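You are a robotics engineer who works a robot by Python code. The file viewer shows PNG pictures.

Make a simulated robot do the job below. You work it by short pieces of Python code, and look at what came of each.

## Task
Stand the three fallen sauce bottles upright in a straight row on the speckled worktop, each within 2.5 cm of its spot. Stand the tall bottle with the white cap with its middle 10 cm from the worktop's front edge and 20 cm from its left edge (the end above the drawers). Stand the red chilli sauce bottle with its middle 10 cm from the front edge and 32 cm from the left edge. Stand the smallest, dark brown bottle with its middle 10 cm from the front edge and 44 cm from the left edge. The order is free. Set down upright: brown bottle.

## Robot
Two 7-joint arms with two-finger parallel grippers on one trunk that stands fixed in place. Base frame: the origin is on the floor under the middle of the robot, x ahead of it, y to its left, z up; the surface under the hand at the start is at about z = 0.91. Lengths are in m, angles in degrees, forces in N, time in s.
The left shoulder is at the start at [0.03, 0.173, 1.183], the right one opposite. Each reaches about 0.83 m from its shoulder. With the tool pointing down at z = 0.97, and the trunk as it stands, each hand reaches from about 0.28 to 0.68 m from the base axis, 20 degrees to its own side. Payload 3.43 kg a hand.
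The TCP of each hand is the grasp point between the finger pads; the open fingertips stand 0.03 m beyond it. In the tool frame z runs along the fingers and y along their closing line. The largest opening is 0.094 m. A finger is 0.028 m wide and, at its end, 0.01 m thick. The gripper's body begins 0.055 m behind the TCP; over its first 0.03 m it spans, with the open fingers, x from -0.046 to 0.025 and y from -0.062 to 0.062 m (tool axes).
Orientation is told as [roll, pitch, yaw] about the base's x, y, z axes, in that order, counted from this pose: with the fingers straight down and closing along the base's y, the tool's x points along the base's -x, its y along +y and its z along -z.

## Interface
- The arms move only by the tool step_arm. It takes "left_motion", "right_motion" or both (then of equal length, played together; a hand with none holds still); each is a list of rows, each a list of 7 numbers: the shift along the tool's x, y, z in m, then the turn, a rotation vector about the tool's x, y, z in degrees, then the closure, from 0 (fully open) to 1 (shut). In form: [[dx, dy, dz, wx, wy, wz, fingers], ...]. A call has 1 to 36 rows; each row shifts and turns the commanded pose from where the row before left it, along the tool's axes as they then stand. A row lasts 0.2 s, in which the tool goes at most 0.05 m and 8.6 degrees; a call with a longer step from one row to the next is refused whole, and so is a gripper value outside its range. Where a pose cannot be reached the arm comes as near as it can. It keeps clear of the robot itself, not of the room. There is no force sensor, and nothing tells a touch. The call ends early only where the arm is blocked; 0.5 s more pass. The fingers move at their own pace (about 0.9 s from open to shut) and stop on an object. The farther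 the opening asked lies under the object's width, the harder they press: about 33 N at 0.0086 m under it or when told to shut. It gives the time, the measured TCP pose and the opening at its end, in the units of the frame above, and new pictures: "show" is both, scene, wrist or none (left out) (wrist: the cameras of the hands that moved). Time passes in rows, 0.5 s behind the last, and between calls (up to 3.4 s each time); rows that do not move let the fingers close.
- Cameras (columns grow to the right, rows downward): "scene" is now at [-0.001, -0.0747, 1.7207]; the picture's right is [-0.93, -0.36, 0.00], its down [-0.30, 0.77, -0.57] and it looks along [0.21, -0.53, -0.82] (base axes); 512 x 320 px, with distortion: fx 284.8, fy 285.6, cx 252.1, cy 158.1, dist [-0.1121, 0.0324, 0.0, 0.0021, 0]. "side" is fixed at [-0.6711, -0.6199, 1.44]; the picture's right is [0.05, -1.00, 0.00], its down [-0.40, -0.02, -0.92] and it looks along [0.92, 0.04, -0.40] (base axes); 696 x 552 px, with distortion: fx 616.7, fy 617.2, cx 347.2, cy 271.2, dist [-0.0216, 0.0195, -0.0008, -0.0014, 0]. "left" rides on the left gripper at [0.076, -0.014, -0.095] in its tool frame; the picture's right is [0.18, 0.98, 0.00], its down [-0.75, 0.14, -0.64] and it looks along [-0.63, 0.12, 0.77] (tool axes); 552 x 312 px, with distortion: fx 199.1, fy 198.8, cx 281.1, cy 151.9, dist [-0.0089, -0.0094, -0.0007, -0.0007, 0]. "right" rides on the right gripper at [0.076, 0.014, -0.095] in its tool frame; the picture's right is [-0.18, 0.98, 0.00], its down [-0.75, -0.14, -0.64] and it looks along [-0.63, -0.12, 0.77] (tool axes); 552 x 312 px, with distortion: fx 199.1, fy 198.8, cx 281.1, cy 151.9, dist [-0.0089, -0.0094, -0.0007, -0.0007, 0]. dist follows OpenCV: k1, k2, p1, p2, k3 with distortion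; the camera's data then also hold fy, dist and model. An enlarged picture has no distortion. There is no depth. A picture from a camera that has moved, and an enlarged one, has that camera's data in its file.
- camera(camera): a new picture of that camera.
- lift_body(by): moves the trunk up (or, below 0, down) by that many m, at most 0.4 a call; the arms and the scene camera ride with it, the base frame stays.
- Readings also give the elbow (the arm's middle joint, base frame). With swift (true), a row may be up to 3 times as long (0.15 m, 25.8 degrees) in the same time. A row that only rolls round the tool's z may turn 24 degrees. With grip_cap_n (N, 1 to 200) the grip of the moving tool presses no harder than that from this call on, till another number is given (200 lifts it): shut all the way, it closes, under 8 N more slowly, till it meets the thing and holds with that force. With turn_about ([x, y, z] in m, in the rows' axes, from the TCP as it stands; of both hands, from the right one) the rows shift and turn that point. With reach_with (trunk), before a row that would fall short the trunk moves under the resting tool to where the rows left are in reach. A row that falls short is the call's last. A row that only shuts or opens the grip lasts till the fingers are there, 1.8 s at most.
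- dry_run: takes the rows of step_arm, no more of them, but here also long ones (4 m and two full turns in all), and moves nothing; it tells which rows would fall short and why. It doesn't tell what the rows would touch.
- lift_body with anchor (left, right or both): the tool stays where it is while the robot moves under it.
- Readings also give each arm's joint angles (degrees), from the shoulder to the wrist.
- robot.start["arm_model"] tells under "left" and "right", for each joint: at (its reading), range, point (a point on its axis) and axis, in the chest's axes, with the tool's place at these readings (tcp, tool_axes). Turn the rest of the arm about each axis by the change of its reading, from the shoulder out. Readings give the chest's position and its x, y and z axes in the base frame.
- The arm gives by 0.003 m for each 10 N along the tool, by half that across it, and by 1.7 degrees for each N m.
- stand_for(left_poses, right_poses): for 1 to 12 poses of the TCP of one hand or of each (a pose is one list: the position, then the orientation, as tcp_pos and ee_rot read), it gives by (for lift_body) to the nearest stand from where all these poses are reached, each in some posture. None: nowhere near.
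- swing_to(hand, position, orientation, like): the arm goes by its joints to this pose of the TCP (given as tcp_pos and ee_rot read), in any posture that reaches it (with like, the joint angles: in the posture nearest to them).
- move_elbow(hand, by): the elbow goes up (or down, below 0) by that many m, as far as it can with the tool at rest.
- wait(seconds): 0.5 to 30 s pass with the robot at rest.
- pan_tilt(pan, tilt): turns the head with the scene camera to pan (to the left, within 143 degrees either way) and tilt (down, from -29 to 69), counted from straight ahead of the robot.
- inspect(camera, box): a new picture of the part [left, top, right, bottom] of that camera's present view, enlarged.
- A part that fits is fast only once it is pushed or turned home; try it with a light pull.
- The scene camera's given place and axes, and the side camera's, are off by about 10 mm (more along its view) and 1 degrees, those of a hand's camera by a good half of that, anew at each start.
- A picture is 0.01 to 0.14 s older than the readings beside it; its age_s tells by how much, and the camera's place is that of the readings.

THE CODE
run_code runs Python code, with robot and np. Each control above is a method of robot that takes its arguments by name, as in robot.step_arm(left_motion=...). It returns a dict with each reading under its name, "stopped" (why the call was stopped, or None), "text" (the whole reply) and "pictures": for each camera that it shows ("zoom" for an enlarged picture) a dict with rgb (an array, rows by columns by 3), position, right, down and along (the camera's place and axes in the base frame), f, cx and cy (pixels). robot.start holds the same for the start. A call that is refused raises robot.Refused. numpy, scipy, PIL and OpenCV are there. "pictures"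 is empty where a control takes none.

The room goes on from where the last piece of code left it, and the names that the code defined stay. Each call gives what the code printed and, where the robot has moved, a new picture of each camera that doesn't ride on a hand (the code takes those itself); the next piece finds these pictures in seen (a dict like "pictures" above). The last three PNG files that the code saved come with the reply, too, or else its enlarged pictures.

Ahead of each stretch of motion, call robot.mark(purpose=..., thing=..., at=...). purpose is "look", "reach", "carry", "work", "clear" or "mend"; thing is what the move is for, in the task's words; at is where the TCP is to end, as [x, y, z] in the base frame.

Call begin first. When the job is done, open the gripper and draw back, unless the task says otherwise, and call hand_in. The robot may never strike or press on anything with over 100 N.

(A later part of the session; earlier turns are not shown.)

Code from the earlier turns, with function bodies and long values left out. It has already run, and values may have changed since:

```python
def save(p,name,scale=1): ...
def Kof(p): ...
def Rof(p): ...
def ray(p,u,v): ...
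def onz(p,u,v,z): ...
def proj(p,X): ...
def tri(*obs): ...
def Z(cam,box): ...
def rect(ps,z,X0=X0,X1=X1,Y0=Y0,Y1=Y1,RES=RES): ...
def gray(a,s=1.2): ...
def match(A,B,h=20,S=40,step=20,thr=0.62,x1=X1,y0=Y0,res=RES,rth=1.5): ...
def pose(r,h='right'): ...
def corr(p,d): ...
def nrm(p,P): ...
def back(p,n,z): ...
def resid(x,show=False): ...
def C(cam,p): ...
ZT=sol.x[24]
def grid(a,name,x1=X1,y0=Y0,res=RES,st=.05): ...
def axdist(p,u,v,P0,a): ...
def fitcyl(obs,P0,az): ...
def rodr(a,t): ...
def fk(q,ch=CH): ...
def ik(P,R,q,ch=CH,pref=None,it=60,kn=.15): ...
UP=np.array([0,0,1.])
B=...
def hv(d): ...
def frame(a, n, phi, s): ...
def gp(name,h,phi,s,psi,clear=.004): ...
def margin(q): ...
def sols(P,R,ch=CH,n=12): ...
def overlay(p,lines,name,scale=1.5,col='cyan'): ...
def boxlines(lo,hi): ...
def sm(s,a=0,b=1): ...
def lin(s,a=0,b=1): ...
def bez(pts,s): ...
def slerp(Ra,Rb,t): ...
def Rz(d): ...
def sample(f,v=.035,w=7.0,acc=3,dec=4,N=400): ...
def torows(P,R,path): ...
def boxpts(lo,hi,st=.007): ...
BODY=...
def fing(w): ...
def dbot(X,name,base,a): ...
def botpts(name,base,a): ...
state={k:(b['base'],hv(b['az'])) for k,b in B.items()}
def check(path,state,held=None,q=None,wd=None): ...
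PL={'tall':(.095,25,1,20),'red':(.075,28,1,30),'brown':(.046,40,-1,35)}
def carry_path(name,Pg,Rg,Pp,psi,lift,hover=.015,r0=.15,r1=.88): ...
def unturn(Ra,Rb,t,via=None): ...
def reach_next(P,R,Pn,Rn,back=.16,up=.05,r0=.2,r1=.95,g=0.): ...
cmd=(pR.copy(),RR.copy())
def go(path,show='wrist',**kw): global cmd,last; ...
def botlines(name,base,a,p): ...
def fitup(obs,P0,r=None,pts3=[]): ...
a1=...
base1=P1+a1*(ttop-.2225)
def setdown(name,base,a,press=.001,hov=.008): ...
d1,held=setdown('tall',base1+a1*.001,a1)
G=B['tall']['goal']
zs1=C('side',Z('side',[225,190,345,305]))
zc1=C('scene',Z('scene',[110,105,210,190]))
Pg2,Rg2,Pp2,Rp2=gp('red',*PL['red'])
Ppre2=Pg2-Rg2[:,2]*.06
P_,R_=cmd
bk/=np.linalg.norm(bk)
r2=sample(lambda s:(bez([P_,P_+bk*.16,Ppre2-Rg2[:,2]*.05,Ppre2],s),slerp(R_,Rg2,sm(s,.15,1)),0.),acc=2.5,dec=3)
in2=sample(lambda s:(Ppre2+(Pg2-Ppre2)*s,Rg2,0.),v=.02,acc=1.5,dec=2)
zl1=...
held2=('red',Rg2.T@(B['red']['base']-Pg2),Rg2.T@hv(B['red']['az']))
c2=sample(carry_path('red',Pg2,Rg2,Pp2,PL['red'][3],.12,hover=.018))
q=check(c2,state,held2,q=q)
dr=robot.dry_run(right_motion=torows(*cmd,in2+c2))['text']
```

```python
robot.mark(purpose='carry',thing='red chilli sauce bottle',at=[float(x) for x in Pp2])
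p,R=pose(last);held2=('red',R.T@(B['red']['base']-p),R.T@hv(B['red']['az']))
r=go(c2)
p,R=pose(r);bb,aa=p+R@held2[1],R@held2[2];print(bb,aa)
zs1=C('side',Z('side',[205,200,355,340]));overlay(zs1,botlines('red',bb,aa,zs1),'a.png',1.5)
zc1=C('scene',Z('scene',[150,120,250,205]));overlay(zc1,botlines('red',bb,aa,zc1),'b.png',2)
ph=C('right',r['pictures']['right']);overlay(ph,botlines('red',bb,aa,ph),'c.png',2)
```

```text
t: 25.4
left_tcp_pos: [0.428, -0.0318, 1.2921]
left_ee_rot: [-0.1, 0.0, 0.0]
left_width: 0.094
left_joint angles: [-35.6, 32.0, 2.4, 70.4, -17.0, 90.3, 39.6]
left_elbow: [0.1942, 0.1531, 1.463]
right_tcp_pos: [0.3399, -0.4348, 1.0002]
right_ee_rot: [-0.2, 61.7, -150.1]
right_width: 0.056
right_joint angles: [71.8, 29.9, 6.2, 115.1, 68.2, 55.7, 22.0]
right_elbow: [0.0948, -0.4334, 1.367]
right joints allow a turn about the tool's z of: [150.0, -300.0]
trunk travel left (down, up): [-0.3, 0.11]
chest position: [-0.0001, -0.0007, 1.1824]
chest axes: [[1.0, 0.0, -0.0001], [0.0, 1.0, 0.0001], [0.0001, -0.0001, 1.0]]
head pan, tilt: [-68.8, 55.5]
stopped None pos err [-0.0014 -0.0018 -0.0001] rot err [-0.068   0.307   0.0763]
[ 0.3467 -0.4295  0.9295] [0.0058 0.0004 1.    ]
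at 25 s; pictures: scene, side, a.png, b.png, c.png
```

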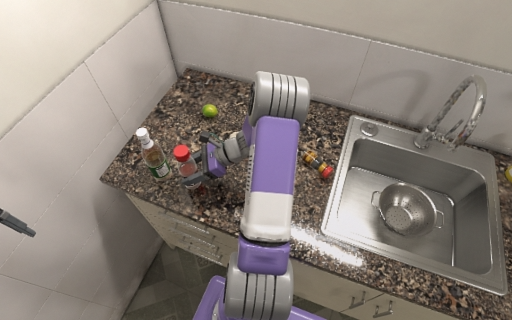

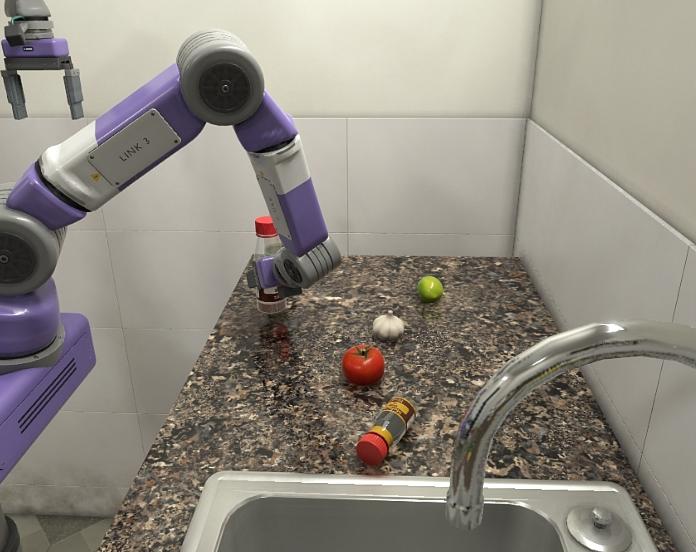

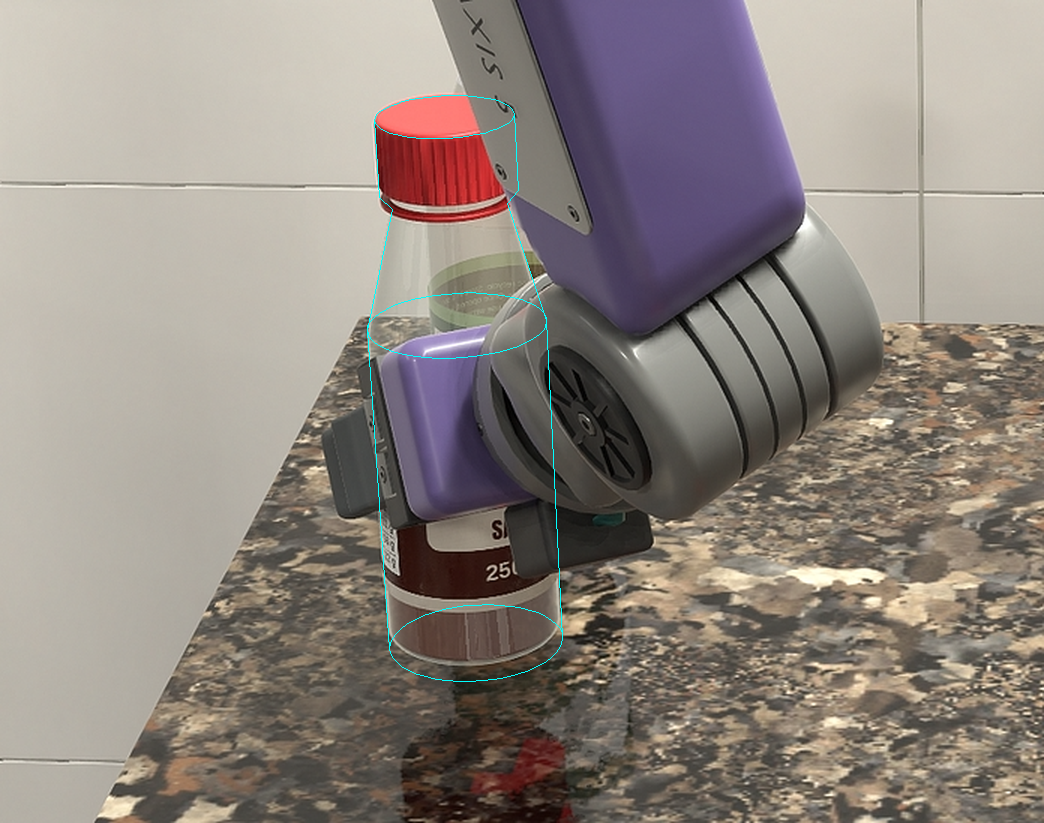

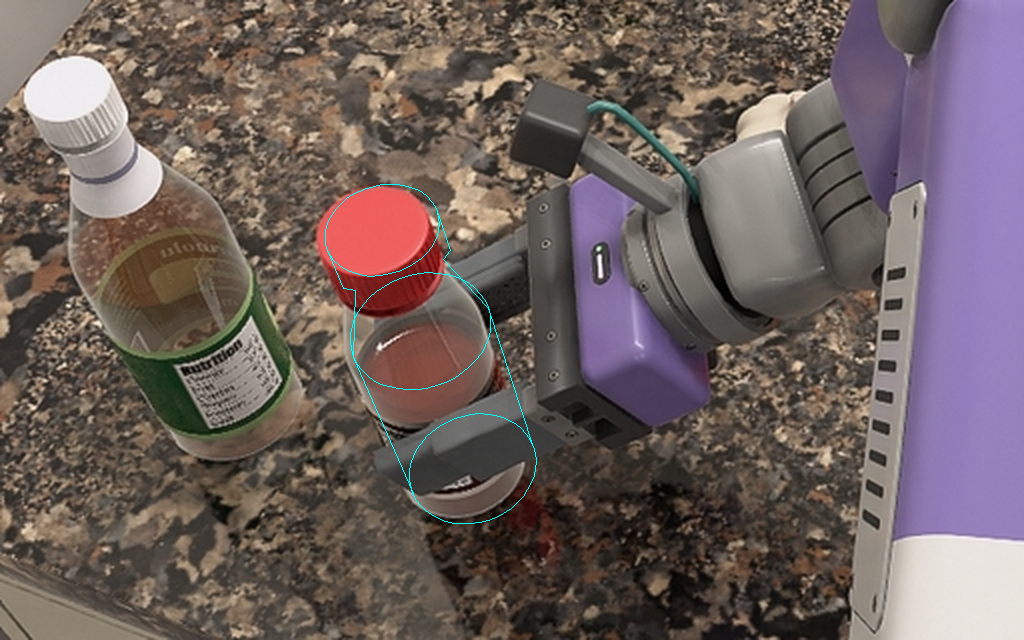

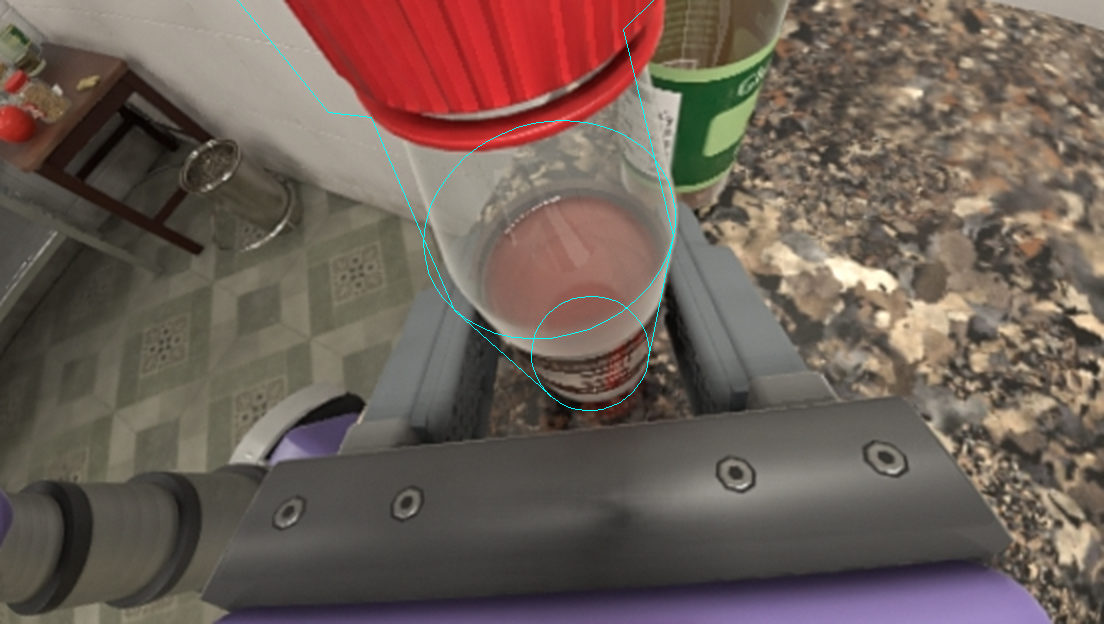

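```python
P2,a2=fitup([(zc1,2,[(344,340),(377,428),(494,335)]),(zs1,1.5,[(385,595),(368,335),(560,600)])],np.array([.35,-.43,1.0]),.027,[(zc1,2,371,230),(zs1,1.5,444,116)])
print(tri((zc1,371/2,230/2),(zs1,444/1.5,116/1.5)))
# nearest point of the foot's rim in the side picture
for rr_ in (.027,.024):
    o,d=ray(zs1,470/1.5,666/1.5);hd=d[:2]/np.linalg.norm(d[:2]);cb=(P2+a2*(.93-P2[2]))
    t=((cb[:2]-o[:2])@hd-rr_)/np.linalg.norm(d[:2]);print(rr_,(o+t*d))
# same for the tall bottle, known to stand on the worktop
zz=C('scene',Z('scene',[150,120,250,205]));print('tall cap',onz(zz,67/2,88/2,ZT+.2225))
```

```text
P [ 0.3489 -0.4291  1.    ] a [0.0221 0.0016 0.9998] tilt 1.269600828472975 az 4.045364055770956 r 0.027086094142531277 res [-0.0015  0.0012  0.0007 -0.     -0.0003 -0.0001  0.0009  0.0002  0.    ]
(array([ 0.3519, -0.4285,  1.1011]), [0.0001, 0.0001])
0.027 [ 0.3204 -0.4322  0.9345]
0.024 [ 0.3233 -0.4316  0.933 ]
tall cap [ 0.4684 -0.427   1.1325]
at 25 s; pictures: 075_zoom.png
```

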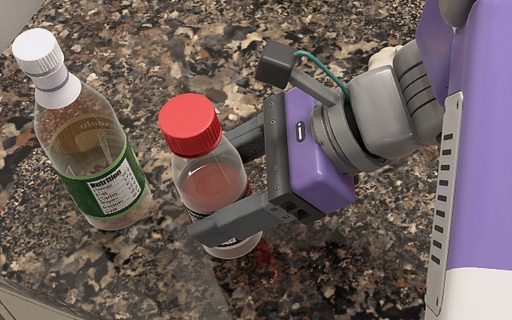

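```python
base2=P2+a2*(.9318-P2[2])/a2[2]
B['red']['prof']=[(0,.027),(.104,.027),(.142,.017),(.146,.0205),(.1695,.0205)]
d2,held2=setdown('red',base2,a2,press=.001)
check(d2,state,held2,q=np.array(last['right_joint angles']))
print([float(round(botpts('red',p_+r_@held2[1],r_@held2[2])[:,2].min()-ZT,4)) for p_,r_,g in d2])
r=go(d2)
G=B['red']['goal']
zs1=C('side',Z('side',[205,200,355,340]));overlay(zs1,botlines('red',G,UP,zs1),'a.png',1.5)
zc1=C('scene',Z('scene',[150,120,250,205]));overlay(zc1,botlines('red',G,UP,zc1),'b.png',2)
```

```text
5 rows {'hand-top': 0.0407, 'hand-tomato': 0.0593, 'hand-tall': 0.0534, 'body-held': 0.0243, 'held-top': -0.0011, '-ikerr': -0.0, 'margin': 9}
   q end [ 69.  34.   2. 114.  71.  58.  17.] max step [1. 2. 1. 1. 1. 0. 2.] min |q6| 57.0
[0.0201, 0.0116, 0.0045, 0.0003, -0.0011]
t: 26.7
left_tcp_pos: [0.4284, -0.0316, 1.2938]
left_ee_rot: [-0.1, 0.0, 0.0]
left_width: 0.094
left_joint angles: [-35.6, 32.0, 2.4, 70.4, -17.0, 90.3, 39.6]
left_elbow: [0.1942, 0.1531, 1.463]
right_tcp_pos: [0.3407, -0.4329, 0.9809]
right_ee_rot: [0.8, 63.1, -149.2]
right_width: 0.056
right_joint angles: [72.7, 34.0, 6.4, 113.5, 69.5, 56.1, 18.3]
right_elbow: [0.0972, -0.4434, 1.3467]
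right joints allow a turn about the tool's z of: [150.0, -300.0]
trunk travel left (down, up): [-0.3, 0.11]
chest position: [-0.0005, 0.0008, 1.1826]
chest axes: [[1.0, 0.0, 0.0004], [0.0, 1.0, -0.0006], [-0.0004, 0.0006, 1.0]]
head pan, tilt: [-68.8, 55.5]
stopped None pos err [0.     0.0009 0.0038] rot err [0.148  0.131  0.0918]
at 27 s; pictures: scene, side, a.png, b.png
```

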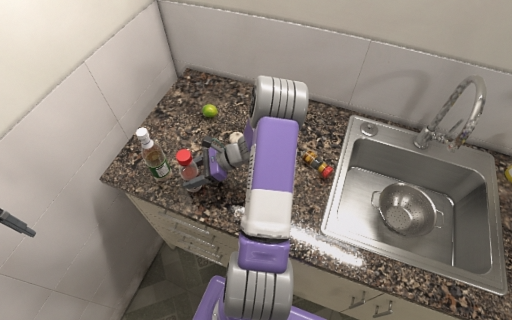

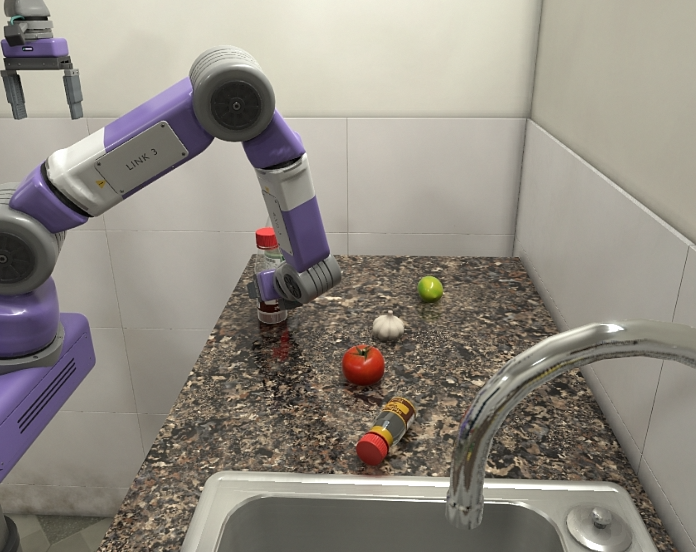

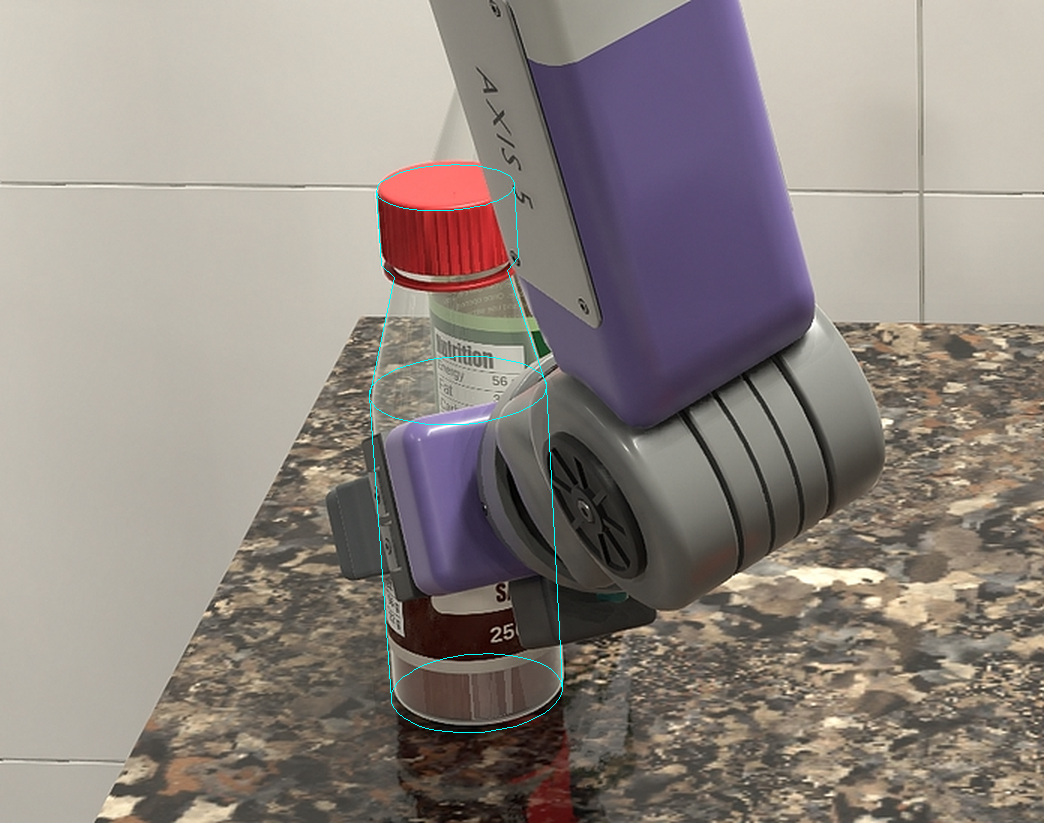

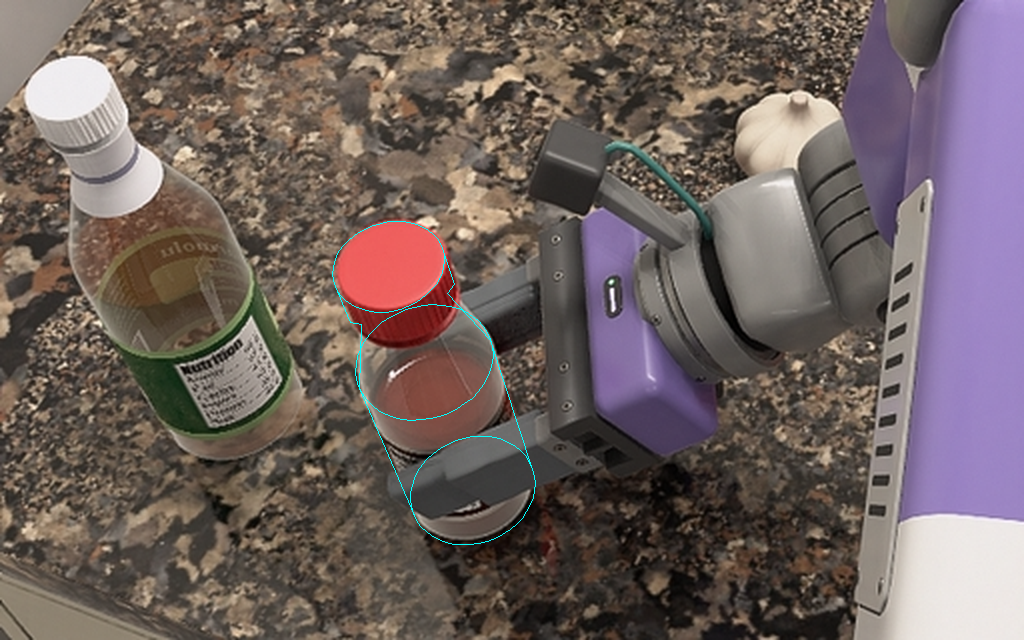

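```python
state['red']=(B['red']['goal'],UP)
PL['brown']=(.045,32,1,38)
Pg3,Rg3,Pp3,Rp3=gp('brown',*PL['brown'],clear=.0045);Ppre3=Pg3-Rg3[:,2]*.06
P_,R_=cmd
r3=sample(reach_next(P_,R_,Ppre3,Rg3,.22,.12,.1,1),w=7.8,acc=2.5,dec=3)
q=check(r3,state,q=np.array(last['right_joint angles']))
in3=sample(lambda s:(Ppre3+(Pg3-Ppre3)*s,Rg3,0.),v=.02,acc=1.5,dec=2);q=check(in3,state,q=q)
held3=('brown',Rg3.T@(B['brown']['base']-Pg3),Rg3.T@hv(B['brown']['az']))
def carry3(Pg,Rg,Pp,Rp,lift,hover=.016):
    E=Pp+UP*hover
    return lambda s:(bez([Pg,Pg+UP*lift+[0,.01,0],E+UP*(lift-(E[2]-Pg[2])),E],s),slerp(Rg,Rp,sm(s,.1,.92)),1.)
c3=sample(carry3(Pg3,Rg3,Pp3,Rp3,.13),w=7.5);q=check(c3,state,held3,q=q)
print([float(round(botpts('brown',p_+r_@held3[1],r_@held3[2])[:,2].min()-ZT,3)) for p_,r_,g in c3])
print([float(round(np.degrees(np.arcsin((r_@held3[2])[2])))) for p_,r_,g in c3])
dr=robot.dry_run(right_motion=torows(*cmd,r3[1::2]+r3[-1:]+in3[-1:]+c3[1::2]+c3[-1:]))['text'];print(dr)
dr2=robot.dry_run(right_motion=torows(*cmd,r3+in3))['text'];print(dr2)
if 'every row' in dr and 'every row' in dr2:
    robot.mark(purpose='clear',thing='red chilli sauce bottle',at=[float(x) for x in P_])
    r=go([(P_,R_,0.)],show='none')
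    robot.mark(purpose='reach',thing='smallest, dark brown bottle',at=[float(x) for x in Pg3])
    r=go(r3)
    ph=C('right',r['pictures']['right'])
    overlay(ph,[l for k in state for l in botlines(k,*state[k],ph)],'a.png',2)
    z=C('side',Z('side',[290,290,480,480]));overlay(z,botlines('brown',*state['brown'],z),'b.png',1.3)
```

```text
28 rows {'hand-top': 0.0436, 'hand-tomato': 0.059, 'hand-tall': 0.0569, 'hand-red': 0.0195, 'hand-brown': 0.0431, '-ikerr': -0.0, 'margin': 9}
   q end [  99.   24.  -16.  105.   64.   53. -135.] max step [ 2.  2.  3.  2.  5.  5. 11.] min |q6| 53.0
5 rows {'hand-top': 0.0045, 'hand-tomato': 0.0509, 'hand-brown': 0.026, '-ikerr': -0.0, 'margin': 9}
   q end [  99.   30.   -9.  103.   68.   46. -137.] max step [0. 2. 2. 1. 2. 2. 1.] min |q6| 46.0
26 rows {'hand-top': 0.0103, 'hand-tomato': 0.0414, 'body-held': 0.0319, 'held-top': 0.0059, 'held-tomato': 0.0206, '-ikerr': -0.0, 'margin': 9}
   q end [ 67.  30. -19. 117.  58.  71.  10.] max step [ 4.  5.  2.  3.  5.  3. 12.] min |q6| 46.0
[0.006, 0.023, 0.047, 0.062, 0.07, 0.074, 0.077, 0.078, 0.079, 0.079, 0.079, 0.079, 0.078, 0.077, 0.076, 0.075, 0.073, 0.072, 0.07, 0.067, 0.064, 0.058, 0.049, 0.033, 0.02, 0.016]
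[0.0, 0.0, 0.0, 3.0, 6.0, 9.0, 13.0, 16.0, 21.0, 25.0, 29.0, 34.0, 39.0, 44.0, 49.0, 54.0, 59.0, 64.0, 69.0, 75.0, 80.0, 85.0, 89.0, 90.0, 90.0, 90.0]
every row is in reach
every row is in reach
t: 27.7
left_tcp_pos: [0.4282, -0.0312, 1.2935]
left_ee_rot: [-0.1, 0.0, 0.0]
left_width: 0.094
left_joint angles: [-35.6, 32.0, 2.4, 70.4, -17.0, 90.3, 39.6]
left_elbow: [0.1942, 0.1531, 1.463]
right_tcp_pos: [0.3411, -0.4354, 0.978]
right_ee_rot: [0.8, 63.1, -149.3]
right_width: 0.0941
right_joint angles: [72.7, 34.3, 6.4, 113.5, 69.6, 56.0, 18.0]
right_elbow: [0.0945, -0.4442, 1.3442]
right joints allow a turn about the tool's z of: [150.0, -300.0]
trunk travel left (down, up): [-0.3, 0.11]
chest position: [-0.0006, 0.0009, 1.1823]
chest axes: [[1.0, 0.0, 0.0], [0.0, 1.0, 0.0], [0.0, 0.0, 1.0]]
head pan, tilt: [-68.8, 55.5]
stopped None pos err [ 0.0004 -0.0016  0.0009] rot err [ 0.1481  0.1309 -0.0082]
t: 33.8
left_tcp_pos: [0.4282, -0.0312, 1.2935]
left_ee_rot: [-0.1, 0.0, 0.0]
left_width: 0.094
left_joint angles: [-35.6, 32.0, 2.4, 70.3, -17.0, 90.4, 39.6]
left_elbow: [0.1927, 0.1496, 1.4611]
right_tcp_pos: [-0.0254, -0.6283, 0.9984]
right_ee_rot: [0.1, -31.9, -24.9]
right_width: 0.0941
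right_joint angles: [112.7, 23.2, 1.3, 104.1, 56.9, 47.9, -130.2]
right_elbow: [-0.028, -0.4127, 1.3955]
right joints allow a turn about the tool's z of: [310.0, -40.0]
trunk travel left (down, up): [-0.3, 0.11]
chest position: [-0.0006, 0.0009, 1.1819]
chest axes: [[1.0, 0.0, 0.0], [0.0, 1.0, 0.0], [0.0, 0.0, 1.0]]
head pan, tilt: [-68.8, 55.5]
stopped None pos err [ 0.0005 -0.0014  0.0002] rot err [0.1191 0.055  0.0529]
at 34 s; pictures: scene, side, a.png, b.png
```

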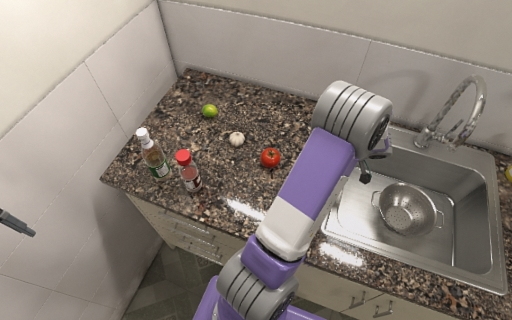

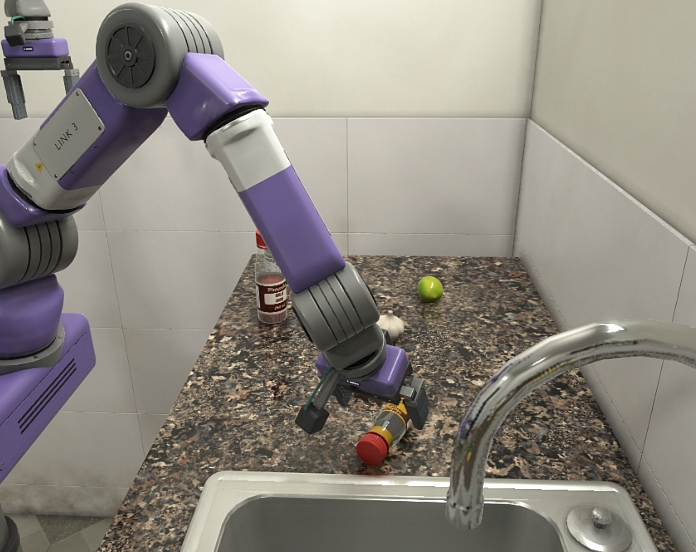

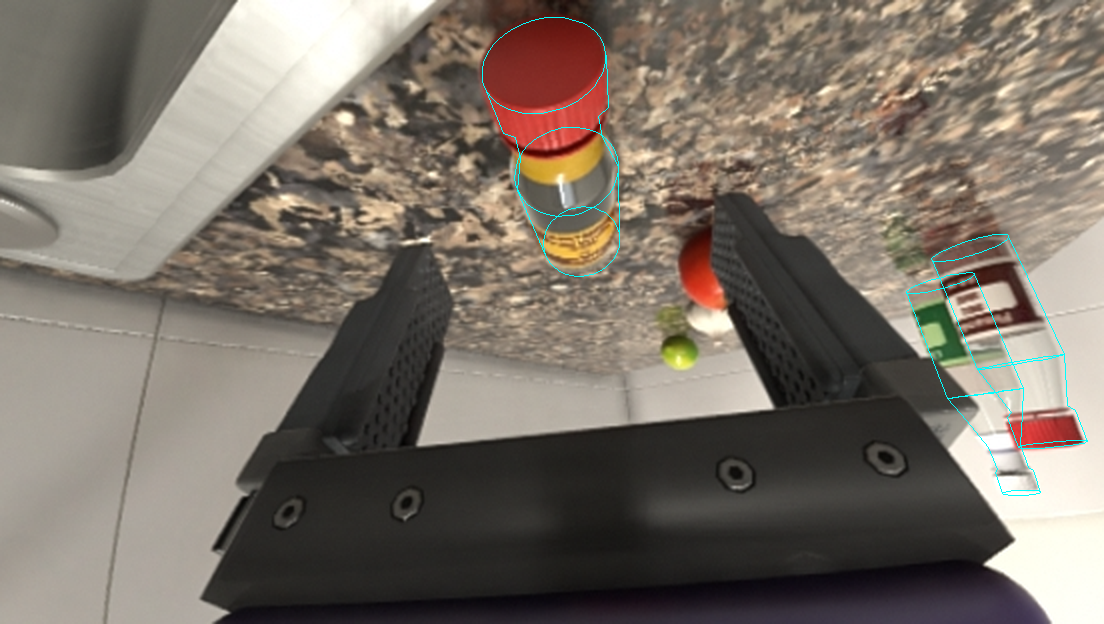

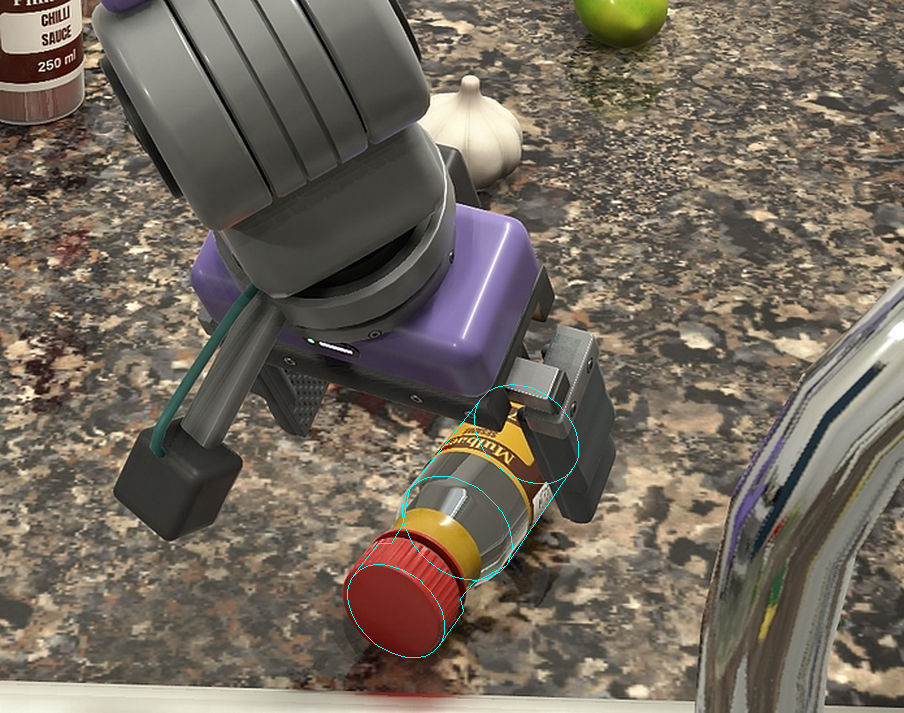

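```python
in3g=[(p_,r_,.25) for p_,r_,g in in3]
c3=sample(carry3(Pg3,Rg3,Pp3,Rp3,.15,hover=.014),w=7.5)
q=check(in3g,state,q=np.array(last['right_joint angles']));q=check(c3,state,held3,q=q)
dr=robot.dry_run(right_motion=torows(*cmd,in3g+c3))['text'];print(dr)
if 'every row' in dr:
    r=go(in3g+[(Pg3,Rg3,1.)])
    ph=C('right',r['pictures']['right'])
    overlay(ph,botlines('brown',*state['brown'],ph),'a.png',2)
    print(robot.dry_run(right_motion=torows(*cmd,c3))['text'])
```

```text
5 rows {'hand-top': 0.0045, 'hand-tomato': 0.056, 'hand-brown': 0.0143, '-ikerr': -0.0, 'margin': 9}
   q end [ 108.   30.    1.  103.   63.   42. -134.] max step [2. 2. 0. 1. 2. 2. 1.] min |q6| 42.0
27 rows {'hand-top': 0.0102, 'hand-tomato': 0.0398, 'body-held': 0.0319, 'held-top': 0.0058, 'held-tomato': 0.0328, '-ikerr': -0.0, 'margin': 9}
   q end [ 67.  30. -19. 117.  58.  71.  10.] max step [ 5.  5.  3.  3.  5.  3. 11.] min |q6| 42.0
every row is in reach
t: 36.5
left_tcp_pos: [0.4282, -0.031, 1.2935]
left_ee_rot: [-0.1, 0.0, 0.0]
left_width: 0.094
left_joint angles: [-35.6, 32.0, 2.4, 70.3, -17.0, 90.4, 39.6]
left_elbow: [0.1927, 0.1496, 1.4611]
right_tcp_pos: [0.0033, -0.6408, 0.9478]
right_ee_rot: [0.0, -31.9, -24.8]
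right_width: 0.0401
right_joint angles: [109.6, 30.1, 3.9, 102.3, 61.2, 41.1, -133.1]
right_elbow: [-0.0341, -0.4331, 1.3659]
right joints allow a turn about the tool's z of: [310.0, -50.0]
trunk travel left (down, up): [-0.3, 0.11]
chest position: [-0.0006, 0.0011, 1.1819]
chest axes: [[1.0, 0.0, 0.0], [0.0, 1.0, -0.0002], [0.0, 0.0002, 1.0]]
head pan, tilt: [-68.8, 55.5]
stopped None pos err [ 0.0004 -0.0006  0.0005] rot err [0.042  0.0907 0.1   ]
every row is in reach
at 37 s; pictures: scene, side, a.png
```

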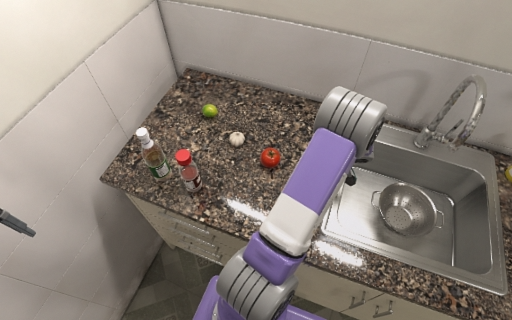

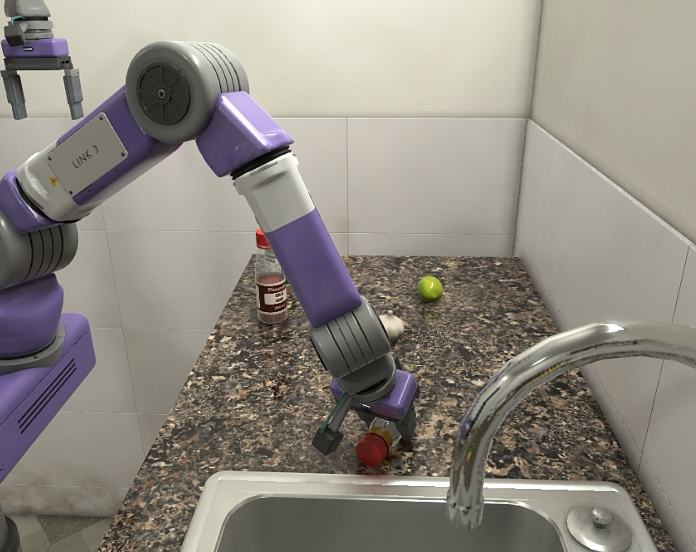

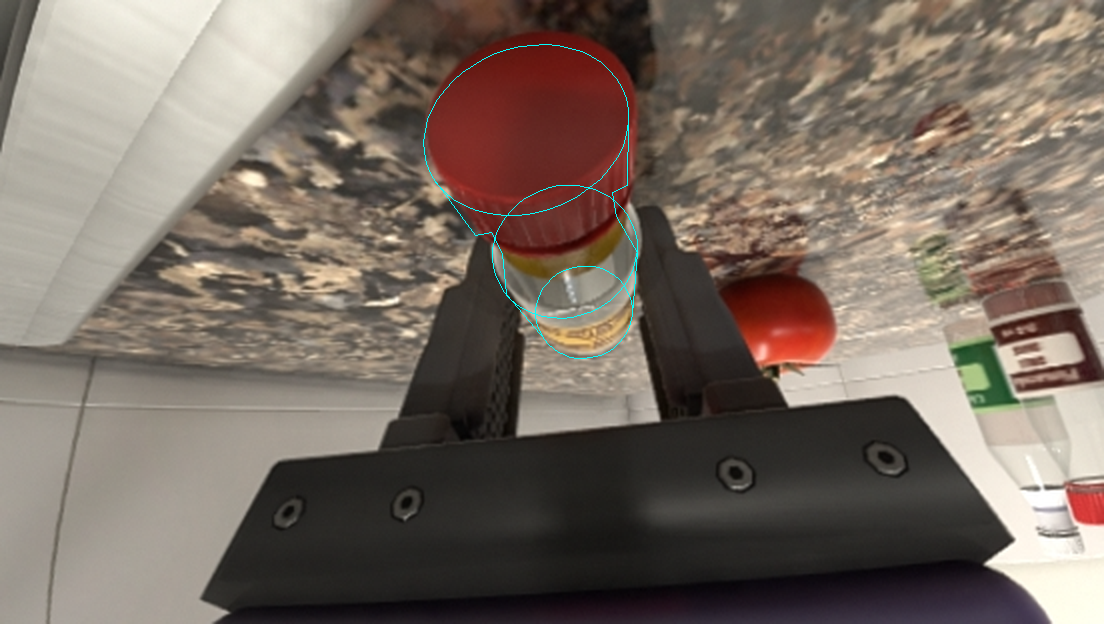

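```python
robot.mark(purpose='carry',thing='smallest, dark brown bottle',at=[float(x) for x in Pp3])
p,R=pose(last);held3=('brown',R.T@(B['brown']['base']-p),R.T@hv(B['brown']['az']))
r=go(c3)
p,R=pose(r);bb,aa=p+R@held3[1],R@held3[2];print(bb,aa)
zs1=C('side',Z('side',[200,250,340,370]));overlay(zs1,botlines('brown',bb,aa,zs1),'a.png',1.5)
zc1=C('scene',Z('scene',[180,150,270,220]));overlay(zc1,botlines('brown',bb,aa,zc1),'b.png',2)
ph=C('right',r['pictures']['right']);overlay(ph,botlines('brown',bb,aa,ph),'c.png',2)
```

```text
t: 42.2
left_tcp_pos: [0.4282, -0.0313, 1.2935]
left_ee_rot: [-0.1, 0.0, 0.0]
left_width: 0.094
left_joint angles: [-35.6, 32.0, 2.4, 70.4, -17.0, 90.2, 39.6]
left_elbow: [0.1949, 0.1491, 1.4605]
right_tcp_pos: [0.2177, -0.4402, 0.9788]
right_ee_rot: [-0.3, 58.2, -142.3]
right_width: 0.0401
right_joint angles: [81.1, 29.5, -1.7, 116.0, 51.8, 65.0, 15.0]
right_elbow: [0.059, -0.4395, 1.3645]
right joints allow a turn about the tool's z of: [160.0, -220.0]
trunk travel left (down, up): [-0.3, 0.11]
chest position: [-0.0006, 0.0008, 1.1826]
chest axes: [[1.0, 0.0, 0.0], [0.0, 1.0, 0.0001], [0.0, -0.0001, 1.0]]
head pan, tilt: [-68.8, 55.5]
stopped None pos err [ 0.0006 -0.0021 -0.0004] rot err [ 0.2479 -0.0606 -0.0453]
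[ 0.2311 -0.4299  0.9242] [ 0.0014 -0.0046  1.    ]
at 42 s; pictures: scene, side, a.png, b.png, c.png
```

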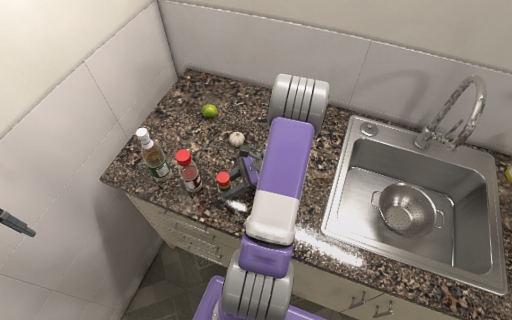

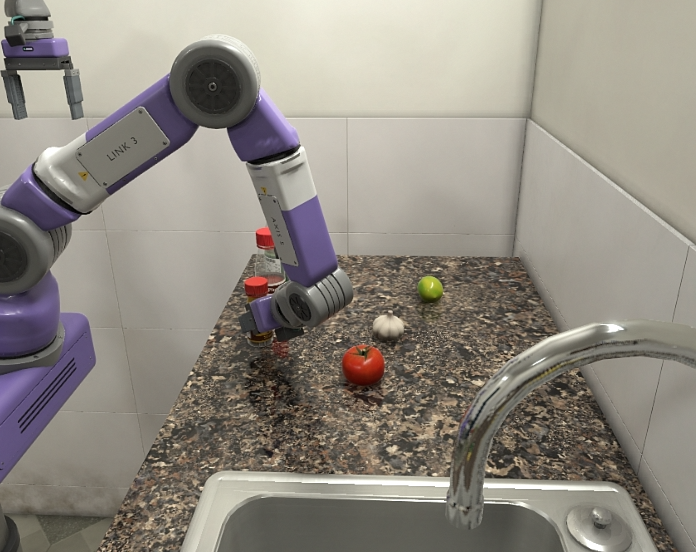

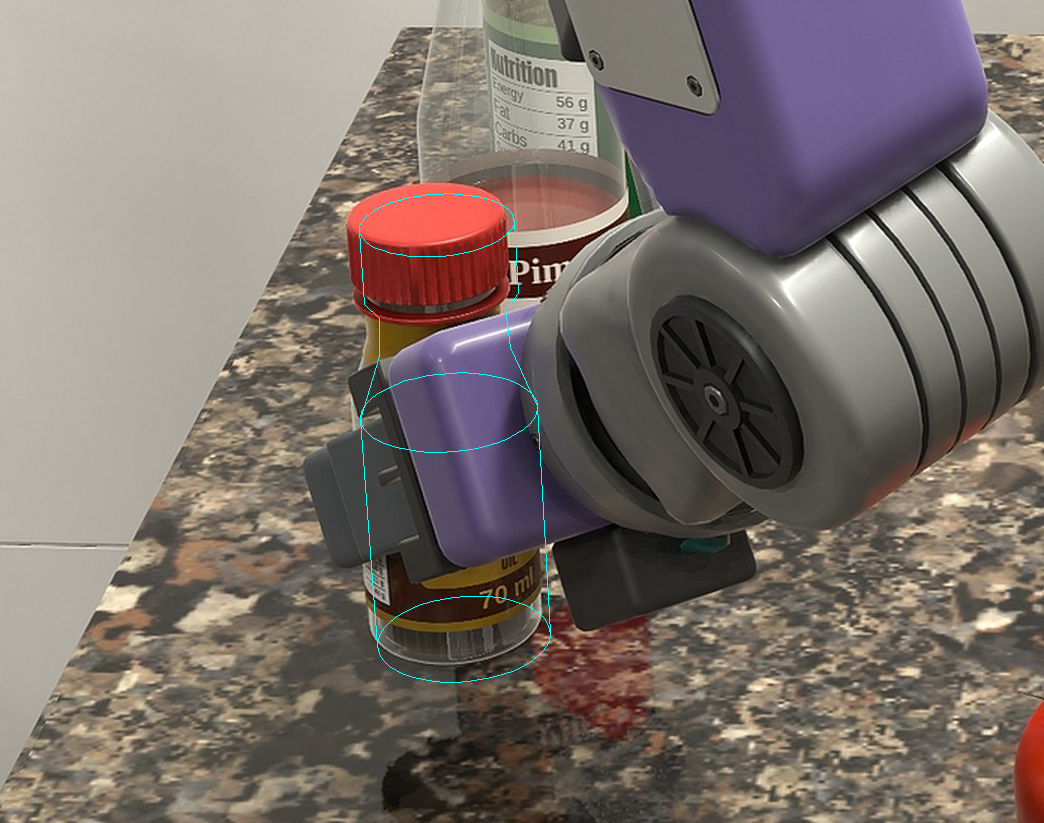

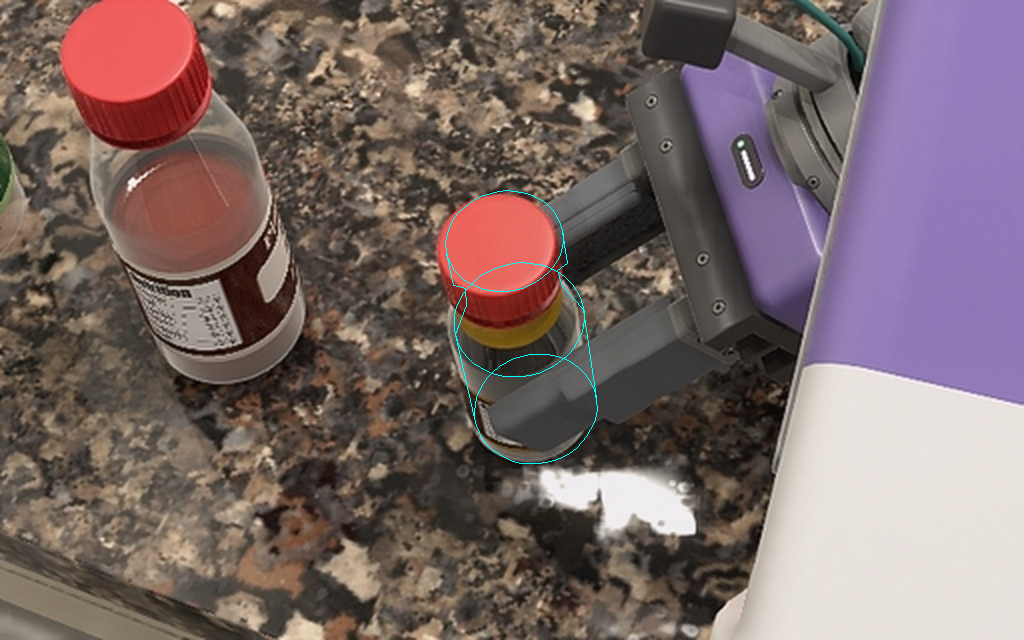

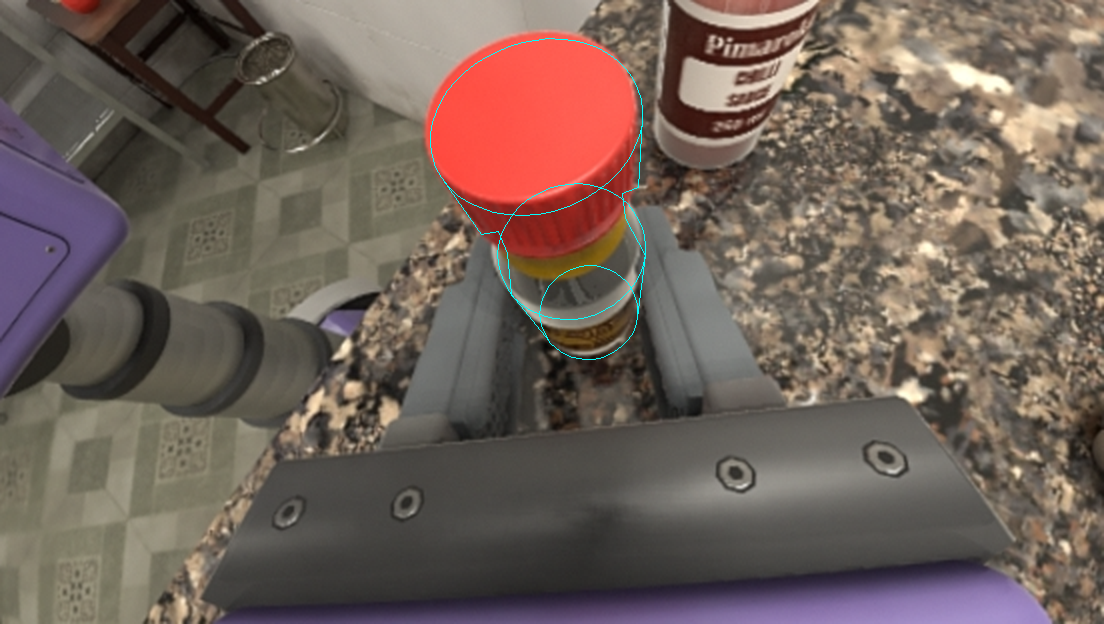

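```python
top3,e=tri((zc1,497/2,243/2),(zs1,427/1.5,215/1.5));print(top3,e)
P3,a3=fitup([(zc1,2,[(447,320),(470,415),(580,295)]),(zs1,1.5,[(368,610),(364,570),(542,590)])],np.array([.23,-.43,.98]),.021,[(zc1,2,497,243),(zs1,1.5,427,215)])
o,d=ray(zs1,455/1.5,666/1.5);hd=d[:2]/np.linalg.norm(d[:2]);cb=(P3+a3*(.925-P3[2]))
t=((cb[:2]-o[:2])@hd-.021)/np.linalg.norm(d[:2]);zb=(o+t*d)[2];print('rim',zb,'from top',top3[2]-.111)
zb3=float(np.clip(min(zb-.0025,top3[2]-.111),.923,.927))
a3u=(a3+aa)/np.linalg.norm(a3+aa)
base3=P3+a3u*(zb3-P3[2])/a3u[2];print(base3,a3u)
assert a3u[2]>.9995
d3,held3=setdown('brown',base3,a3u,press=.0008)
check(d3,state,held3,q=np.array(last['right_joint angles']))
r=go(d3)
G=B['brown']['goal']
zs1=C('side',Z('side',[200,250,340,370]));overlay(zs1,botlines('brown',G,UP,zs1),'a.png',1.5)
zc1=C('scene',Z('scene',[180,150,270,220]));overlay(zc1,botlines('brown',G,UP,zc1),'b.png',2)
```

```text
[ 0.2323 -0.4279  1.037 ] [0.0002, 0.0002]
P [ 0.2313 -0.4284  0.98  ] a [0.0112 0.0041 0.9999] tilt 0.6843807448370617 az 19.958554570629694 r 0.02129436943583135 res [-0.0003  0.0003  0.0005 -0.0002 -0.     -0.0002  0.0005  0.      0.0001]
rim 0.9287830277308414 from top 0.9259977514316182
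[ 0.2309 -0.4284  0.926 ] [ 0.0063 -0.0003  1.    ]
5 rows {'hand-top': 0.0242, 'hand-tomato': 0.026, 'body-held': 0.0338, 'held-top': -0.0009, '-ikerr': -0.0, 'margin': 9}
   q end [ 77.  32.  -7. 115.  55.  66.  11.] max step [1. 1. 1. 0. 1. 0. 1.] min |q6| 65.0
t: 43.5
left_tcp_pos: [0.4281, -0.0312, 1.2935]
left_ee_rot: [-0.1, 0.0, 0.0]
left_width: 0.094
left_joint angles: [-35.6, 32.0, 2.4, 70.4, -17.0, 90.2, 39.6]
left_elbow: [0.1949, 0.1491, 1.4605]
right_tcp_pos: [0.217, -0.4399, 0.9626]
right_ee_rot: [-0.1, 58.5, -142.1]
right_width: 0.0401
right_joint angles: [81.6, 32.5, -1.6, 114.7, 52.4, 64.5, 13.2]
right_elbow: [0.0562, -0.4503, 1.3502]
right joints allow a turn about the tool's z of: [170.0, -230.0]
trunk travel left (down, up): [-0.3, 0.11]
chest position: [-0.0006, 0.0009, 1.1826]
chest axes: [[1.0, 0.0, 0.0], [0.0, 1.0, 0.0], [0.0, 0.0, 1.0]]
head pan, tilt: [-68.8, 55.5]
stopped None pos err [ 0.0005 -0.0003  0.0006] rot err [ 0.3648 -0.0005 -0.0138]
at 44 s; pictures: scene, side, a.png, b.png
```

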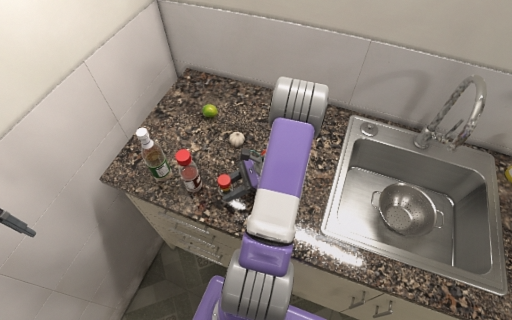

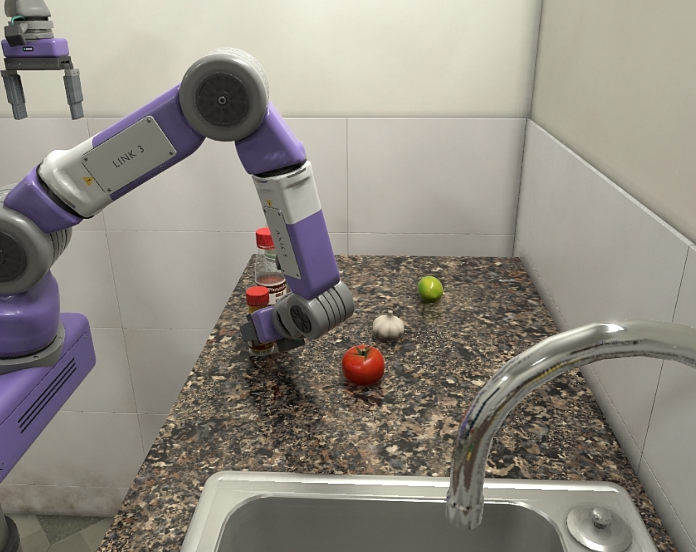

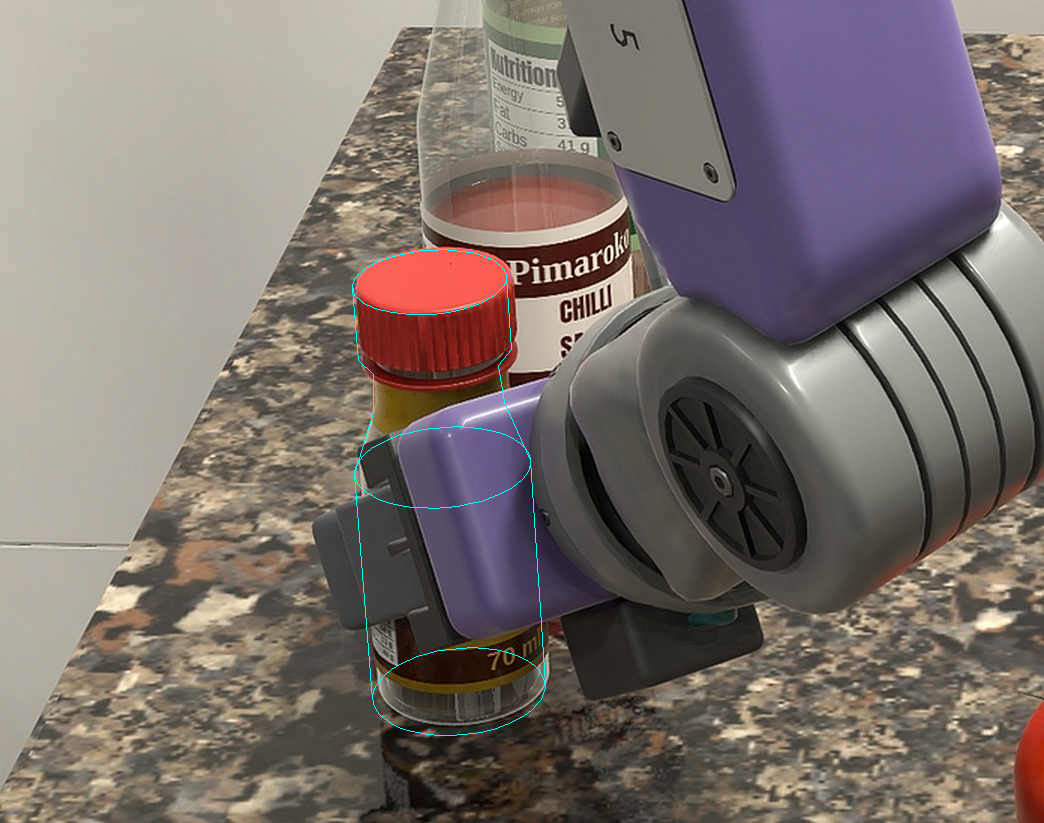

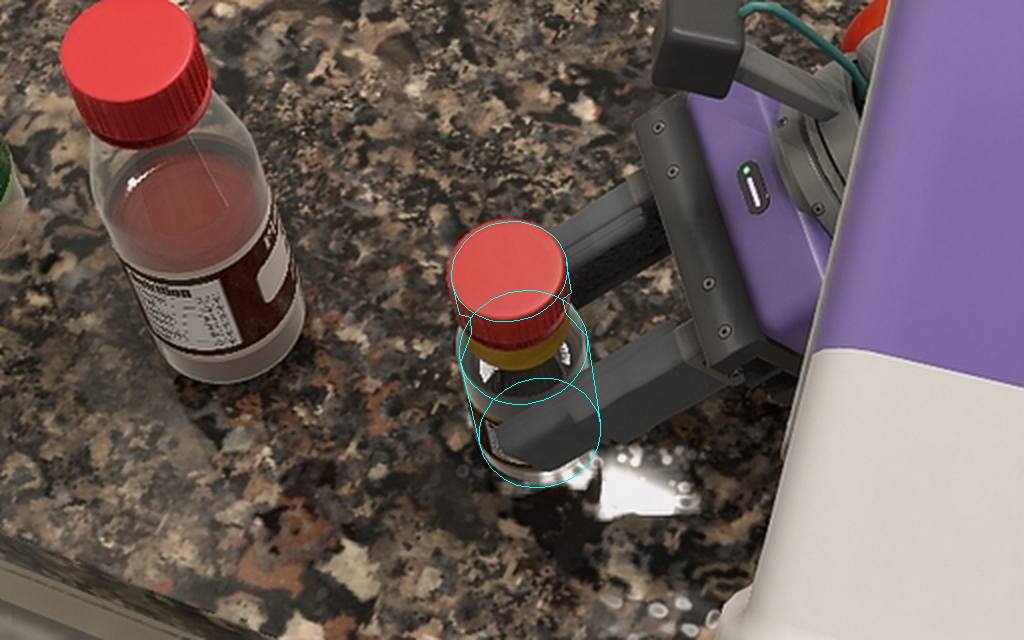

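```python
state['brown']=(B['brown']['goal'],UP)
P_,R_=cmd
E=P_-hv(38)*.07+UP*.17
out=sample(lambda s:(bez([P_,P_-R_[:,2]*.06+UP*.015,E-UP*.07,E],s),R_,0.),v=.035,acc=2.5,dec=3)
check([(P_,R_,0.)]+out,state,q=np.array(last['right_joint angles']))
dr=robot.dry_run(right_motion=torows(*cmd,out))['text'];print(dr)
if 'every row' in dr:
    robot.mark(purpose='clear',thing='smallest, dark brown bottle',at=[float(x) for x in E])
    r=go([(P_,R_,0.)]+out)
    zc1=C('scene',Z('scene',[95,95,295,230]))
    edges=[np.array([[.67,-.6,ZT],[.67,-.328,ZT]]),np.array([[.67,-.328,ZT],[.1,-.328,ZT]])]
    overlay(zc1,[l for k in state for l in botlines(k,*state[k],zc1)]+edges,'b.png',2)
    zs1=C('side',Z('side',[200,170,460,400]));save(zs1,'a.png',1.5)
    ph=C('right',r['pictures']['right']);overlay(ph,[l for k in state for l in botlines(k,*state[k],ph)]+edges,'c.png',2)
```

```text
10 rows {'hand-top': 0.0241, 'hand-tomato': 0.026, 'hand-red': 0.0539, 'hand-brown': 0.0251, '-ikerr': -0.0, 'margin': 9}
   q end [ 71.  11. -23. 109.  45.  90.  27.] max step [2. 4. 3. 1. 2. 4. 3.] min |q6| 64.0
every row is in reach
t: 46.8
left_tcp_pos: [0.4281, -0.0313, 1.2935]
left_ee_rot: [-0.1, 0.0, 0.0]
left_width: 0.094
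left_joint angles: [-35.6, 32.0, 2.4, 70.4, -17.0, 90.2, 39.6]
left_elbow: [0.1949, 0.1491, 1.4605]
right_tcp_pos: [0.1621, -0.4843, 1.1336]
right_ee_rot: [0.5, 58.4, -141.6]
right_width: 0.094
right_joint angles: [84.4, 10.9, -7.4, 108.3, 42.8, 88.3, 29.3]
right_elbow: [0.0361, -0.3683, 1.4424]
right joints allow a turn about the tool's z of: [140.0, -200.0]
trunk travel left (down, up): [-0.3, 0.11]
chest position: [-0.0006, 0.0008, 1.1826]
chest axes: [[1.0, 0.0, 0.0], [0.0, 1.0, 0.0001], [0.0, -0.0001, 1.0]]
head pan, tilt: [-68.8, 55.5]
stopped None pos err [ 0.0007 -0.0016  0.0016] rot err [ 0.0562 -0.1158 -0.0248]
at 47 s; pictures: scene, side, b.png, a.png, c.png
```

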